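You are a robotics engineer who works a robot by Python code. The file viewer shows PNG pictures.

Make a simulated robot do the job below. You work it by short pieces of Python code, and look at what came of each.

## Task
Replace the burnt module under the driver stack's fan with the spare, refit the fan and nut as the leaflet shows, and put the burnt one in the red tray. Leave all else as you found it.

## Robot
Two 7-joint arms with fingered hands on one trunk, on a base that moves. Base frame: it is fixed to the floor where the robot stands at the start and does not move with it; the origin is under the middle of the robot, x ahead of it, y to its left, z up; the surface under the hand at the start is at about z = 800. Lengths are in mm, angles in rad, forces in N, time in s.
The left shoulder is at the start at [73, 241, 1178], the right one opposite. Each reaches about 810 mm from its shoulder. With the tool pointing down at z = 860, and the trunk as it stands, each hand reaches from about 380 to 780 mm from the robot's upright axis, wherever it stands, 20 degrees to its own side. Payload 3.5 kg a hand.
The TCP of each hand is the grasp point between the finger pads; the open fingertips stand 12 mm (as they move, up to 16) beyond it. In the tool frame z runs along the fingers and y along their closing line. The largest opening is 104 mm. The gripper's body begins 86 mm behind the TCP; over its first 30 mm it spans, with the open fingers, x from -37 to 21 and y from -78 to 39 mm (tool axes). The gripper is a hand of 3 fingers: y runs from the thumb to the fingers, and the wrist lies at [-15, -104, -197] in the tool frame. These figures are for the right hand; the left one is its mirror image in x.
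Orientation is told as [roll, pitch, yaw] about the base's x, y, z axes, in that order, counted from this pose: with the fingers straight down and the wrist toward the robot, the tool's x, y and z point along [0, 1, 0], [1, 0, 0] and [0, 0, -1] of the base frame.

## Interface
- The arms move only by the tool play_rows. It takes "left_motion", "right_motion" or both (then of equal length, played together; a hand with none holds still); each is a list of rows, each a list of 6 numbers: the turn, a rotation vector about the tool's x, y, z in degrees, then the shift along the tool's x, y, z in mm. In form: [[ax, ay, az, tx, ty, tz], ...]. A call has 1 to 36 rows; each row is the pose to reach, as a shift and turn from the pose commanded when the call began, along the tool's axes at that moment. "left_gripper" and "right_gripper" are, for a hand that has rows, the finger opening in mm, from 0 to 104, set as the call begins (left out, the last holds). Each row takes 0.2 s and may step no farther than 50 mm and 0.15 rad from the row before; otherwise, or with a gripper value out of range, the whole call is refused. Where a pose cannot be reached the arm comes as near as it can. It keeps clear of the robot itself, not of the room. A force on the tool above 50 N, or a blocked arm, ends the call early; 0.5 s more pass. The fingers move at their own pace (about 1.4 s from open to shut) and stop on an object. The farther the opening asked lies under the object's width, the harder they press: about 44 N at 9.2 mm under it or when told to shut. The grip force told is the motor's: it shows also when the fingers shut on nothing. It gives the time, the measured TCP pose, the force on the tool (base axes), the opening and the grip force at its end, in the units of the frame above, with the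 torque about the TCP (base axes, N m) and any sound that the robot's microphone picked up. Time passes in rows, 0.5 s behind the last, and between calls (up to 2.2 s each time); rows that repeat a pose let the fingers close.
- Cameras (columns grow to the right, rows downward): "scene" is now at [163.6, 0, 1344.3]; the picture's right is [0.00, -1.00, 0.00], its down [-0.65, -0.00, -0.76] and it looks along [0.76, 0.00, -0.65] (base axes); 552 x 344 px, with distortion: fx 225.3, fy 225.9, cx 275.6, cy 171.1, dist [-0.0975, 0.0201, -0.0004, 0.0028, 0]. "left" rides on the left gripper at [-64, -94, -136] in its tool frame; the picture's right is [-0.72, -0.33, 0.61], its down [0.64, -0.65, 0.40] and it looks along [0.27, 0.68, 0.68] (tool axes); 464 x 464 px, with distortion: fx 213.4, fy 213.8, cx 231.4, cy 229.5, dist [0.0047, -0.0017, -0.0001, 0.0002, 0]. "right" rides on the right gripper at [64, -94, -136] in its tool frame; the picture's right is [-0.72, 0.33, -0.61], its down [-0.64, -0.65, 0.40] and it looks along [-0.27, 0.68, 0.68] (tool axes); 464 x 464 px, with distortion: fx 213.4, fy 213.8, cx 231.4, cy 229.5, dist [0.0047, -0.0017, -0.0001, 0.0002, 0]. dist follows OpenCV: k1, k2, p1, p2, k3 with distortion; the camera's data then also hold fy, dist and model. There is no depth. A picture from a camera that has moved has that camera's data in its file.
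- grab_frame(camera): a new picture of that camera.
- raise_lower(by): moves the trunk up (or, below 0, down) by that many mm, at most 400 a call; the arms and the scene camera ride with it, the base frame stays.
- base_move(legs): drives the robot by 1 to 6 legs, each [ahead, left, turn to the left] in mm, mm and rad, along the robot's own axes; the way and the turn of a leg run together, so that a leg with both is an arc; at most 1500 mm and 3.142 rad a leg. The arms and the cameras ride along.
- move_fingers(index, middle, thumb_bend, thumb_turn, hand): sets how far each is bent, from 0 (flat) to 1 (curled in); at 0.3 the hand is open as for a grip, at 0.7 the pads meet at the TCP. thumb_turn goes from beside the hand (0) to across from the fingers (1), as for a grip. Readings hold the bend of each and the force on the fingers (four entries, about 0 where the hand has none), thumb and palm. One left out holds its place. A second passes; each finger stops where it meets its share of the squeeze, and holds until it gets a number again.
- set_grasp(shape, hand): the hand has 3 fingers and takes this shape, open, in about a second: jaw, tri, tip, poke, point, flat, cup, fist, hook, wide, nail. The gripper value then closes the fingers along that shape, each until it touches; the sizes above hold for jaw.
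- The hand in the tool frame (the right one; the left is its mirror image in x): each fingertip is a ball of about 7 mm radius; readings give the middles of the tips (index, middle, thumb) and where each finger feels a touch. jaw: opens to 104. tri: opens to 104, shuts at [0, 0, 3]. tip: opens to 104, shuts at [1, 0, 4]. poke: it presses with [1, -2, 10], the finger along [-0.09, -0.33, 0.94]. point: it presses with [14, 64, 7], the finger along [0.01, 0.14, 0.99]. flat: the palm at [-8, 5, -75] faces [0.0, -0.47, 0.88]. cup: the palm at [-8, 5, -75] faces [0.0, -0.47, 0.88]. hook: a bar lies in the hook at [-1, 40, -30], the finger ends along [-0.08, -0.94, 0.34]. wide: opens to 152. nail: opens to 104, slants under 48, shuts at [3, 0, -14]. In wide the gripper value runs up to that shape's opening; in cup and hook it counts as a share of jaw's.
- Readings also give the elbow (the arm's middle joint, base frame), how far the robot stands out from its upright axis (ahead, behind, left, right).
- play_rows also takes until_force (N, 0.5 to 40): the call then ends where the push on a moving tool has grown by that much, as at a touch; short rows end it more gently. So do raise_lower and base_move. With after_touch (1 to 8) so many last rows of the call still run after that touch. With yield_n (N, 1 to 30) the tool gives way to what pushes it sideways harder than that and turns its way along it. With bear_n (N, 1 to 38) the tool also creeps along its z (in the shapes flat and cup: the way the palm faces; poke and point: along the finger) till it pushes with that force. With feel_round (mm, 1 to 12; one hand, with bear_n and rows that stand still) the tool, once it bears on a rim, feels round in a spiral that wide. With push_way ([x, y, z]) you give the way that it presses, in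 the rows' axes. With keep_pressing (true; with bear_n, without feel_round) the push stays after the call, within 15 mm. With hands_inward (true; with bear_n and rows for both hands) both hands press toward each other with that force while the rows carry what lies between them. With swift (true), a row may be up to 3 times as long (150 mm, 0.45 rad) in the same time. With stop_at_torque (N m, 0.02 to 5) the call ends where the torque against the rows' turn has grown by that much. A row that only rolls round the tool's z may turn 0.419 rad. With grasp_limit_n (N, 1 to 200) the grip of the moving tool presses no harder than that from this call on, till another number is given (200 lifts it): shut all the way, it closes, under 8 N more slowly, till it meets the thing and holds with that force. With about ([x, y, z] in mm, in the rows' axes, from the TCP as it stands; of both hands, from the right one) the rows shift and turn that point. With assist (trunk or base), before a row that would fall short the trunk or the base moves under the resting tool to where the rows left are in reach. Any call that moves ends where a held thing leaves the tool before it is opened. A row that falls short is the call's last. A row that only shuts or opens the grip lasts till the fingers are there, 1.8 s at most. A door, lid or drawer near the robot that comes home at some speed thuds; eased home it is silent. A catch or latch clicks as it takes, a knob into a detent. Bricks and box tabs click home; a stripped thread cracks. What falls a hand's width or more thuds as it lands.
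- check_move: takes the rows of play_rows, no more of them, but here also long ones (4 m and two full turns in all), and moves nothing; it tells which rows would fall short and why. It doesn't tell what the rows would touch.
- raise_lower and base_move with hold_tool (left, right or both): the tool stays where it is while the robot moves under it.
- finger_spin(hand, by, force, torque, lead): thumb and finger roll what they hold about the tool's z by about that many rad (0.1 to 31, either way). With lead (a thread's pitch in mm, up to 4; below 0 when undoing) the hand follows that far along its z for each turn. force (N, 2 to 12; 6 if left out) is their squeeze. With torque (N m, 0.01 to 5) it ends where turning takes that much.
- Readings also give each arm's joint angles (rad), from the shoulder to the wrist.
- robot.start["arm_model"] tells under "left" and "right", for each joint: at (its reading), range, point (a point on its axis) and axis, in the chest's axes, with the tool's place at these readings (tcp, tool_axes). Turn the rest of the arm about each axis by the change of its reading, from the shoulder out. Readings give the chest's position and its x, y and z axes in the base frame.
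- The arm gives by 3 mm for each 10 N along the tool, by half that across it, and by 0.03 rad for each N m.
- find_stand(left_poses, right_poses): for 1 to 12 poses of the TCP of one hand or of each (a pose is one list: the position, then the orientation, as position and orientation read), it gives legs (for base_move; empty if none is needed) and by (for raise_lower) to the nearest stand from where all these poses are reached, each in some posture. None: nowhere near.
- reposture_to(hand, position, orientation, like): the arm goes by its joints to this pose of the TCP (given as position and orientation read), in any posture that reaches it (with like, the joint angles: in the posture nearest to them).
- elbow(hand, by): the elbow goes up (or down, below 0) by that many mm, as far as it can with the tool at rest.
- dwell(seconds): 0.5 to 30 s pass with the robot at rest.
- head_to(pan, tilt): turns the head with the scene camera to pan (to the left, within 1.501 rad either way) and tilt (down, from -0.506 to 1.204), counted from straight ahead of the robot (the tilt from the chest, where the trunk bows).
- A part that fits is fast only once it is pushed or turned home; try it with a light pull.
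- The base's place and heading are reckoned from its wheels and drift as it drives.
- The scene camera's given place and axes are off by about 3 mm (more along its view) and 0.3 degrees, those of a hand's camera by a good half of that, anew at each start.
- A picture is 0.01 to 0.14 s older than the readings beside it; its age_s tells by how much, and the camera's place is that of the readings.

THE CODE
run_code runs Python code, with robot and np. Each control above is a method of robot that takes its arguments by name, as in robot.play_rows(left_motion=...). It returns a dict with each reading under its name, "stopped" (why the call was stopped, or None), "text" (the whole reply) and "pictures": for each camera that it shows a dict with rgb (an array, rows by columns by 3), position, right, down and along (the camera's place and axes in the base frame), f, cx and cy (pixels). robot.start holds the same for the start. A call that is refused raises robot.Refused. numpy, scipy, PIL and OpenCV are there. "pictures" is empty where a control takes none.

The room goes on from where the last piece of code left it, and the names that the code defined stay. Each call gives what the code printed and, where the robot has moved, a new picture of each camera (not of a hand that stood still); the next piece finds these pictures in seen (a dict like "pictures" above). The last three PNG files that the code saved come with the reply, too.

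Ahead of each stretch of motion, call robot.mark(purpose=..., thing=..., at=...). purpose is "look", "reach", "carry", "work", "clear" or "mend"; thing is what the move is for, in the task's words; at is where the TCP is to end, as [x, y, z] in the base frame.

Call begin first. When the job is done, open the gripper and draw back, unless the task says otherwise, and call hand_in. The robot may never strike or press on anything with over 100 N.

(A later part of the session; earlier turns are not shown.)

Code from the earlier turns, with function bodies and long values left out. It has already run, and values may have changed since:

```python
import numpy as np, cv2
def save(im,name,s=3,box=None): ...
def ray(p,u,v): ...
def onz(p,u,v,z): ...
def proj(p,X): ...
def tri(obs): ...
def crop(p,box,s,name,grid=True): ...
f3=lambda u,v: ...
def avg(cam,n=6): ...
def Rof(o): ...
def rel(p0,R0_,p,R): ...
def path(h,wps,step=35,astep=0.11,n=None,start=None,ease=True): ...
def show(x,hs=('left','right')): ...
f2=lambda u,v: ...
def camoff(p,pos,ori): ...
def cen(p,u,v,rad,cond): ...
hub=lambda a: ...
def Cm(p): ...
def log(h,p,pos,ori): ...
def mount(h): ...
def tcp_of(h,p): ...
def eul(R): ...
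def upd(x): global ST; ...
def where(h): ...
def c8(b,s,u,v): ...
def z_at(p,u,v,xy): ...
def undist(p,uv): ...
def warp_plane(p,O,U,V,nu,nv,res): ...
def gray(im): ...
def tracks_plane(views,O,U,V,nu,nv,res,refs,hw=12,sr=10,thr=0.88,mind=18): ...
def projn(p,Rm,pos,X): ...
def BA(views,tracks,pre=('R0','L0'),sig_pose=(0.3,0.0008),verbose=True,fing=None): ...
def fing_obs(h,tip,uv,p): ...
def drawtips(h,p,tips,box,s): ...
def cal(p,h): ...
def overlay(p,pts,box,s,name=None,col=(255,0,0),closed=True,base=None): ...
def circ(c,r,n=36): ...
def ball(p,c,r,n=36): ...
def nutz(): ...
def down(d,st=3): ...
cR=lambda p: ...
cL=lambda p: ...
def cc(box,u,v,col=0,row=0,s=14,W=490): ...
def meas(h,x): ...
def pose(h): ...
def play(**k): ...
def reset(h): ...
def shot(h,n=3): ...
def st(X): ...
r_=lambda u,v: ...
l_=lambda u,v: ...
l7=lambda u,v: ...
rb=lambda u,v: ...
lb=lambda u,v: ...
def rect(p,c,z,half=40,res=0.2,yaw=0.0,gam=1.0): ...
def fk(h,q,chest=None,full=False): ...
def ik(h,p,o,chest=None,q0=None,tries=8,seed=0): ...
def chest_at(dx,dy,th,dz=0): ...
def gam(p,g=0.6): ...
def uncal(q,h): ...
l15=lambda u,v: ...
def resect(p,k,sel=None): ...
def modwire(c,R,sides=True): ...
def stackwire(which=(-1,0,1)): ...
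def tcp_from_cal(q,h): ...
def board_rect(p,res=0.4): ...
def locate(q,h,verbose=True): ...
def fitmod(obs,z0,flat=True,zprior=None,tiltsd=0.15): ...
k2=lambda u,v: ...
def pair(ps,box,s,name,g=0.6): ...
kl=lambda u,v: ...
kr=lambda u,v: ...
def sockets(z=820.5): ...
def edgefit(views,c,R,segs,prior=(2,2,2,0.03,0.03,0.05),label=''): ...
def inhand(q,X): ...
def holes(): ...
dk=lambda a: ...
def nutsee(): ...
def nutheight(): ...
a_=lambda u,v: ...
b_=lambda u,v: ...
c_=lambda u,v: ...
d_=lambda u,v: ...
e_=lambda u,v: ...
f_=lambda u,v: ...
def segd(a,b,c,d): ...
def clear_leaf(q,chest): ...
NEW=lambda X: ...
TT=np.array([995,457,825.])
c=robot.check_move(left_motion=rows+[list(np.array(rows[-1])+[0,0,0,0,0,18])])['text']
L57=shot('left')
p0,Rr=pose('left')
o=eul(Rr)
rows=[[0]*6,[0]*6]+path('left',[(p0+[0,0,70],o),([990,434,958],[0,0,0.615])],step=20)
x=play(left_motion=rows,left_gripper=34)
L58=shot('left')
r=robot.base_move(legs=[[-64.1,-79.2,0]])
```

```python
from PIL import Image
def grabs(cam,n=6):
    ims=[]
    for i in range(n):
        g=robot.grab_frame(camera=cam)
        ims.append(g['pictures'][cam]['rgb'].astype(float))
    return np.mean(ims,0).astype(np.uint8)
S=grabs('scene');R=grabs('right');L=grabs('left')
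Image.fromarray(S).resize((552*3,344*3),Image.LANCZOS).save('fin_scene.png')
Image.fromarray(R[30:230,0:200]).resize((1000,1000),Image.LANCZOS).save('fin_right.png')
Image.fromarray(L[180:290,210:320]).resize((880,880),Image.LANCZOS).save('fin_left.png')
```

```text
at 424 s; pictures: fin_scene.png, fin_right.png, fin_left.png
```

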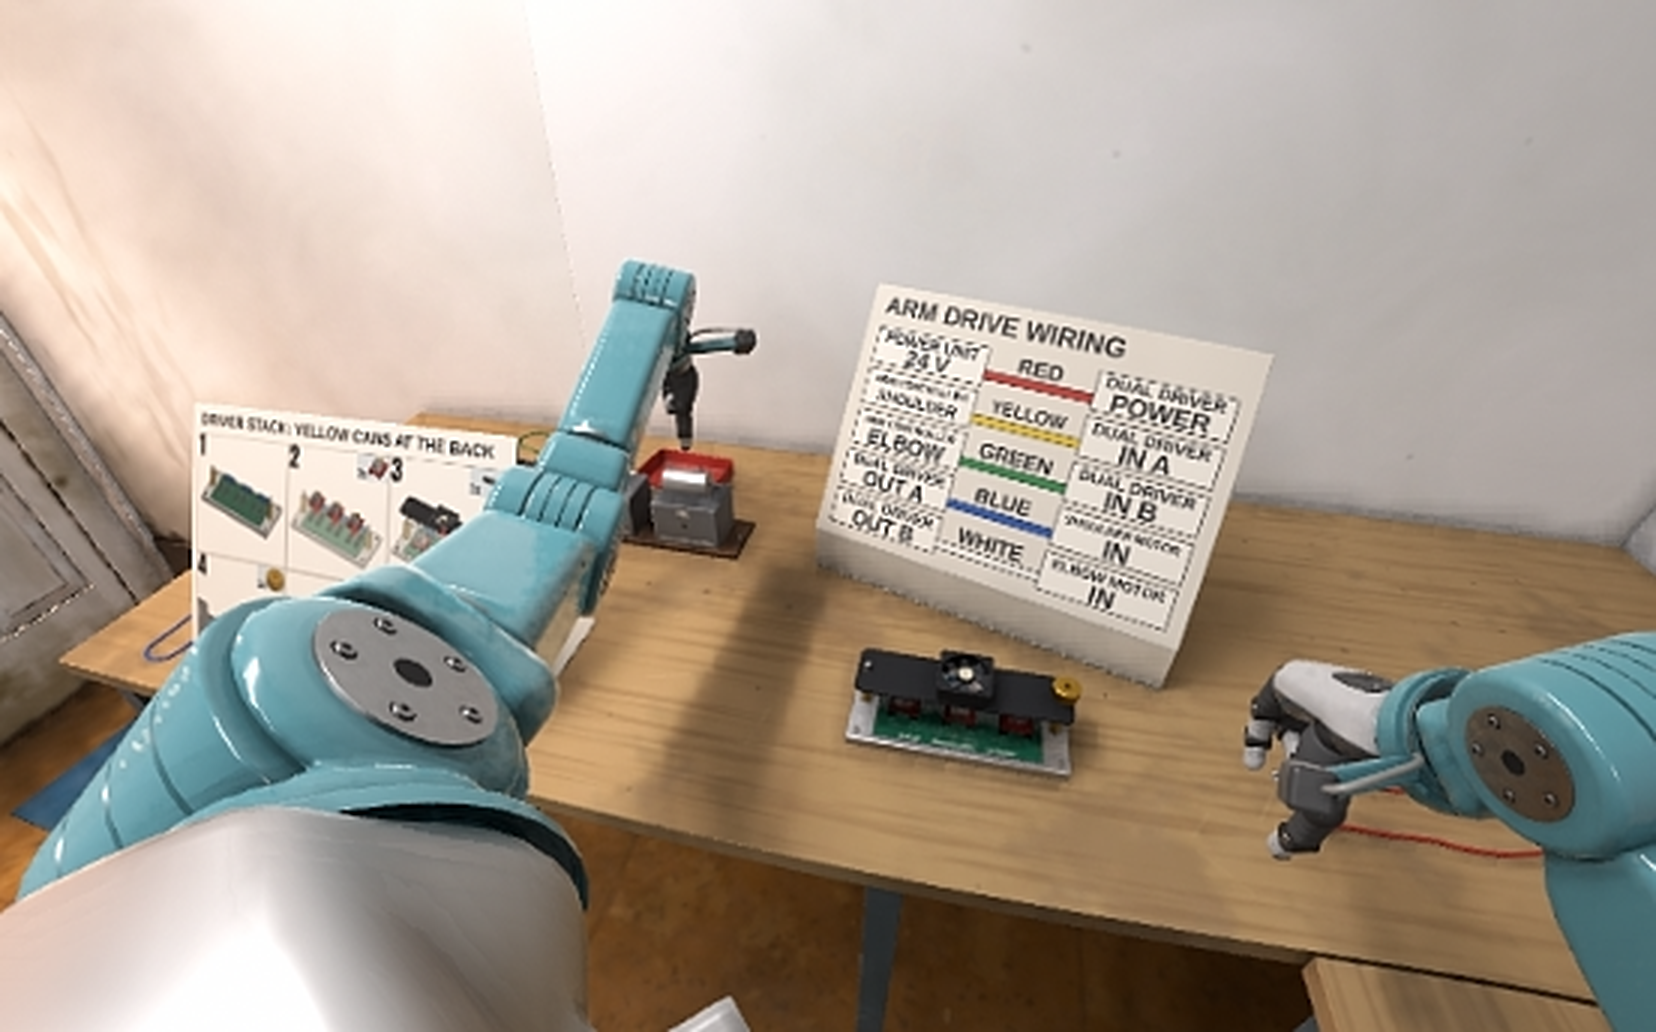

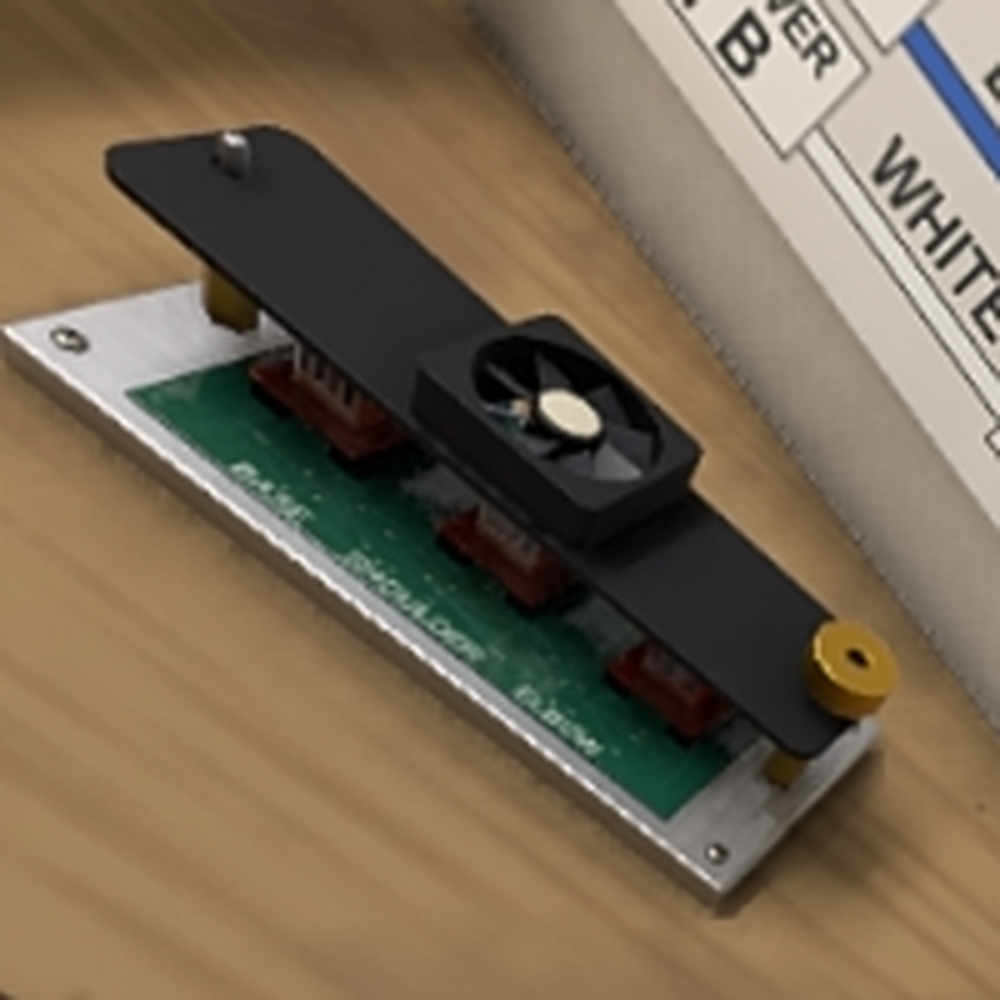

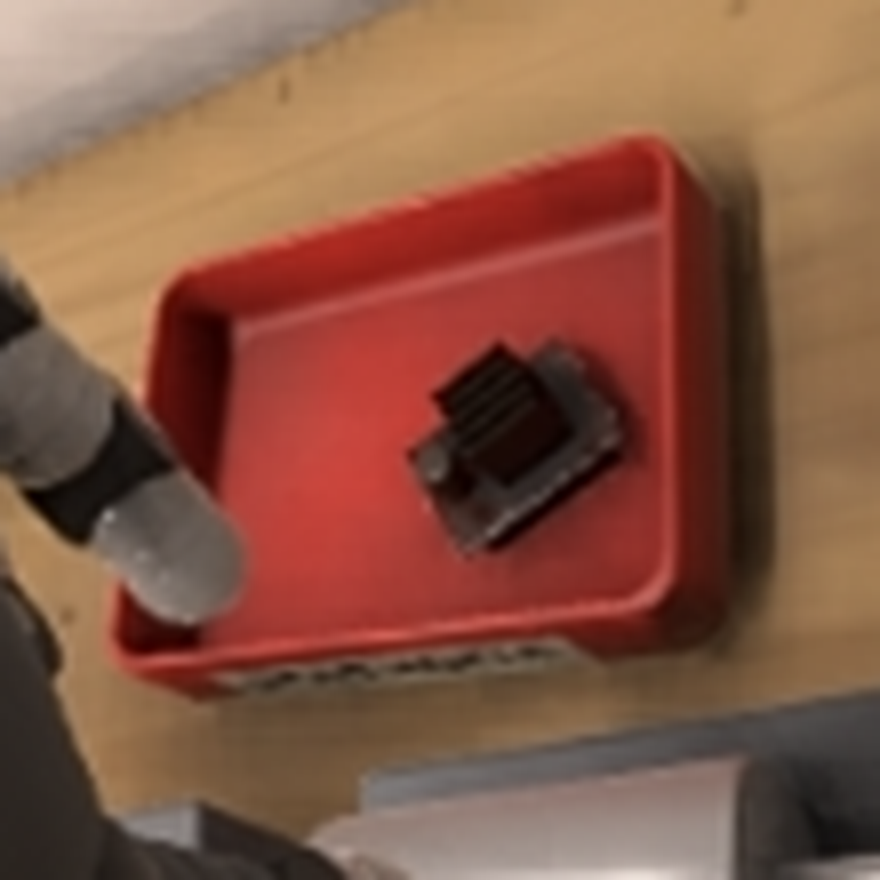

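```python
rows=path('left',[([790,300,960],[0,0,0.615])],step=26)
c=robot.check_move(left_motion=rows)
print(c['text'][:400])
robot.mark(purpose="clear", thing="red tray", at=[790,300,960])
r=robot.play_rows(left_motion=rows,left_gripper=70)
print(r['stopped'],r['left_position'],r['left_force'],r['left_elbow'],r['left_grip_width'])
```

```text
every row is in reach
left fingertips at the last pose, as now bent (base frame): [[810.0, 313.0, 956.0], [782.0, 304.0, 1007.0], [770.0, 285.0, 957.0]]
None [791.4, 297.5, 959.4] [0.7, 0.0, 0.8] [485.3, 281.1, 976.5] 70.3
at 426 s; pictures: scene, left
```

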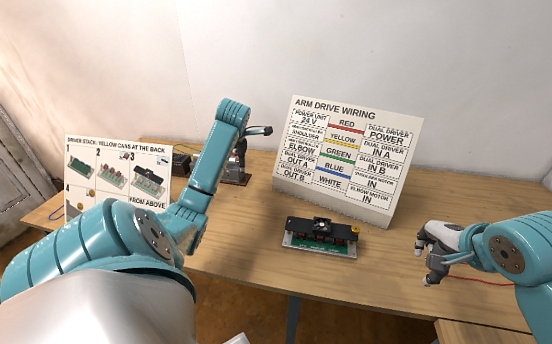

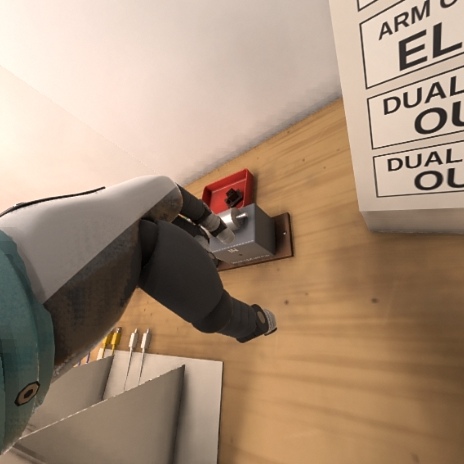

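Request:
hand_in()

```text
Handed in.
```

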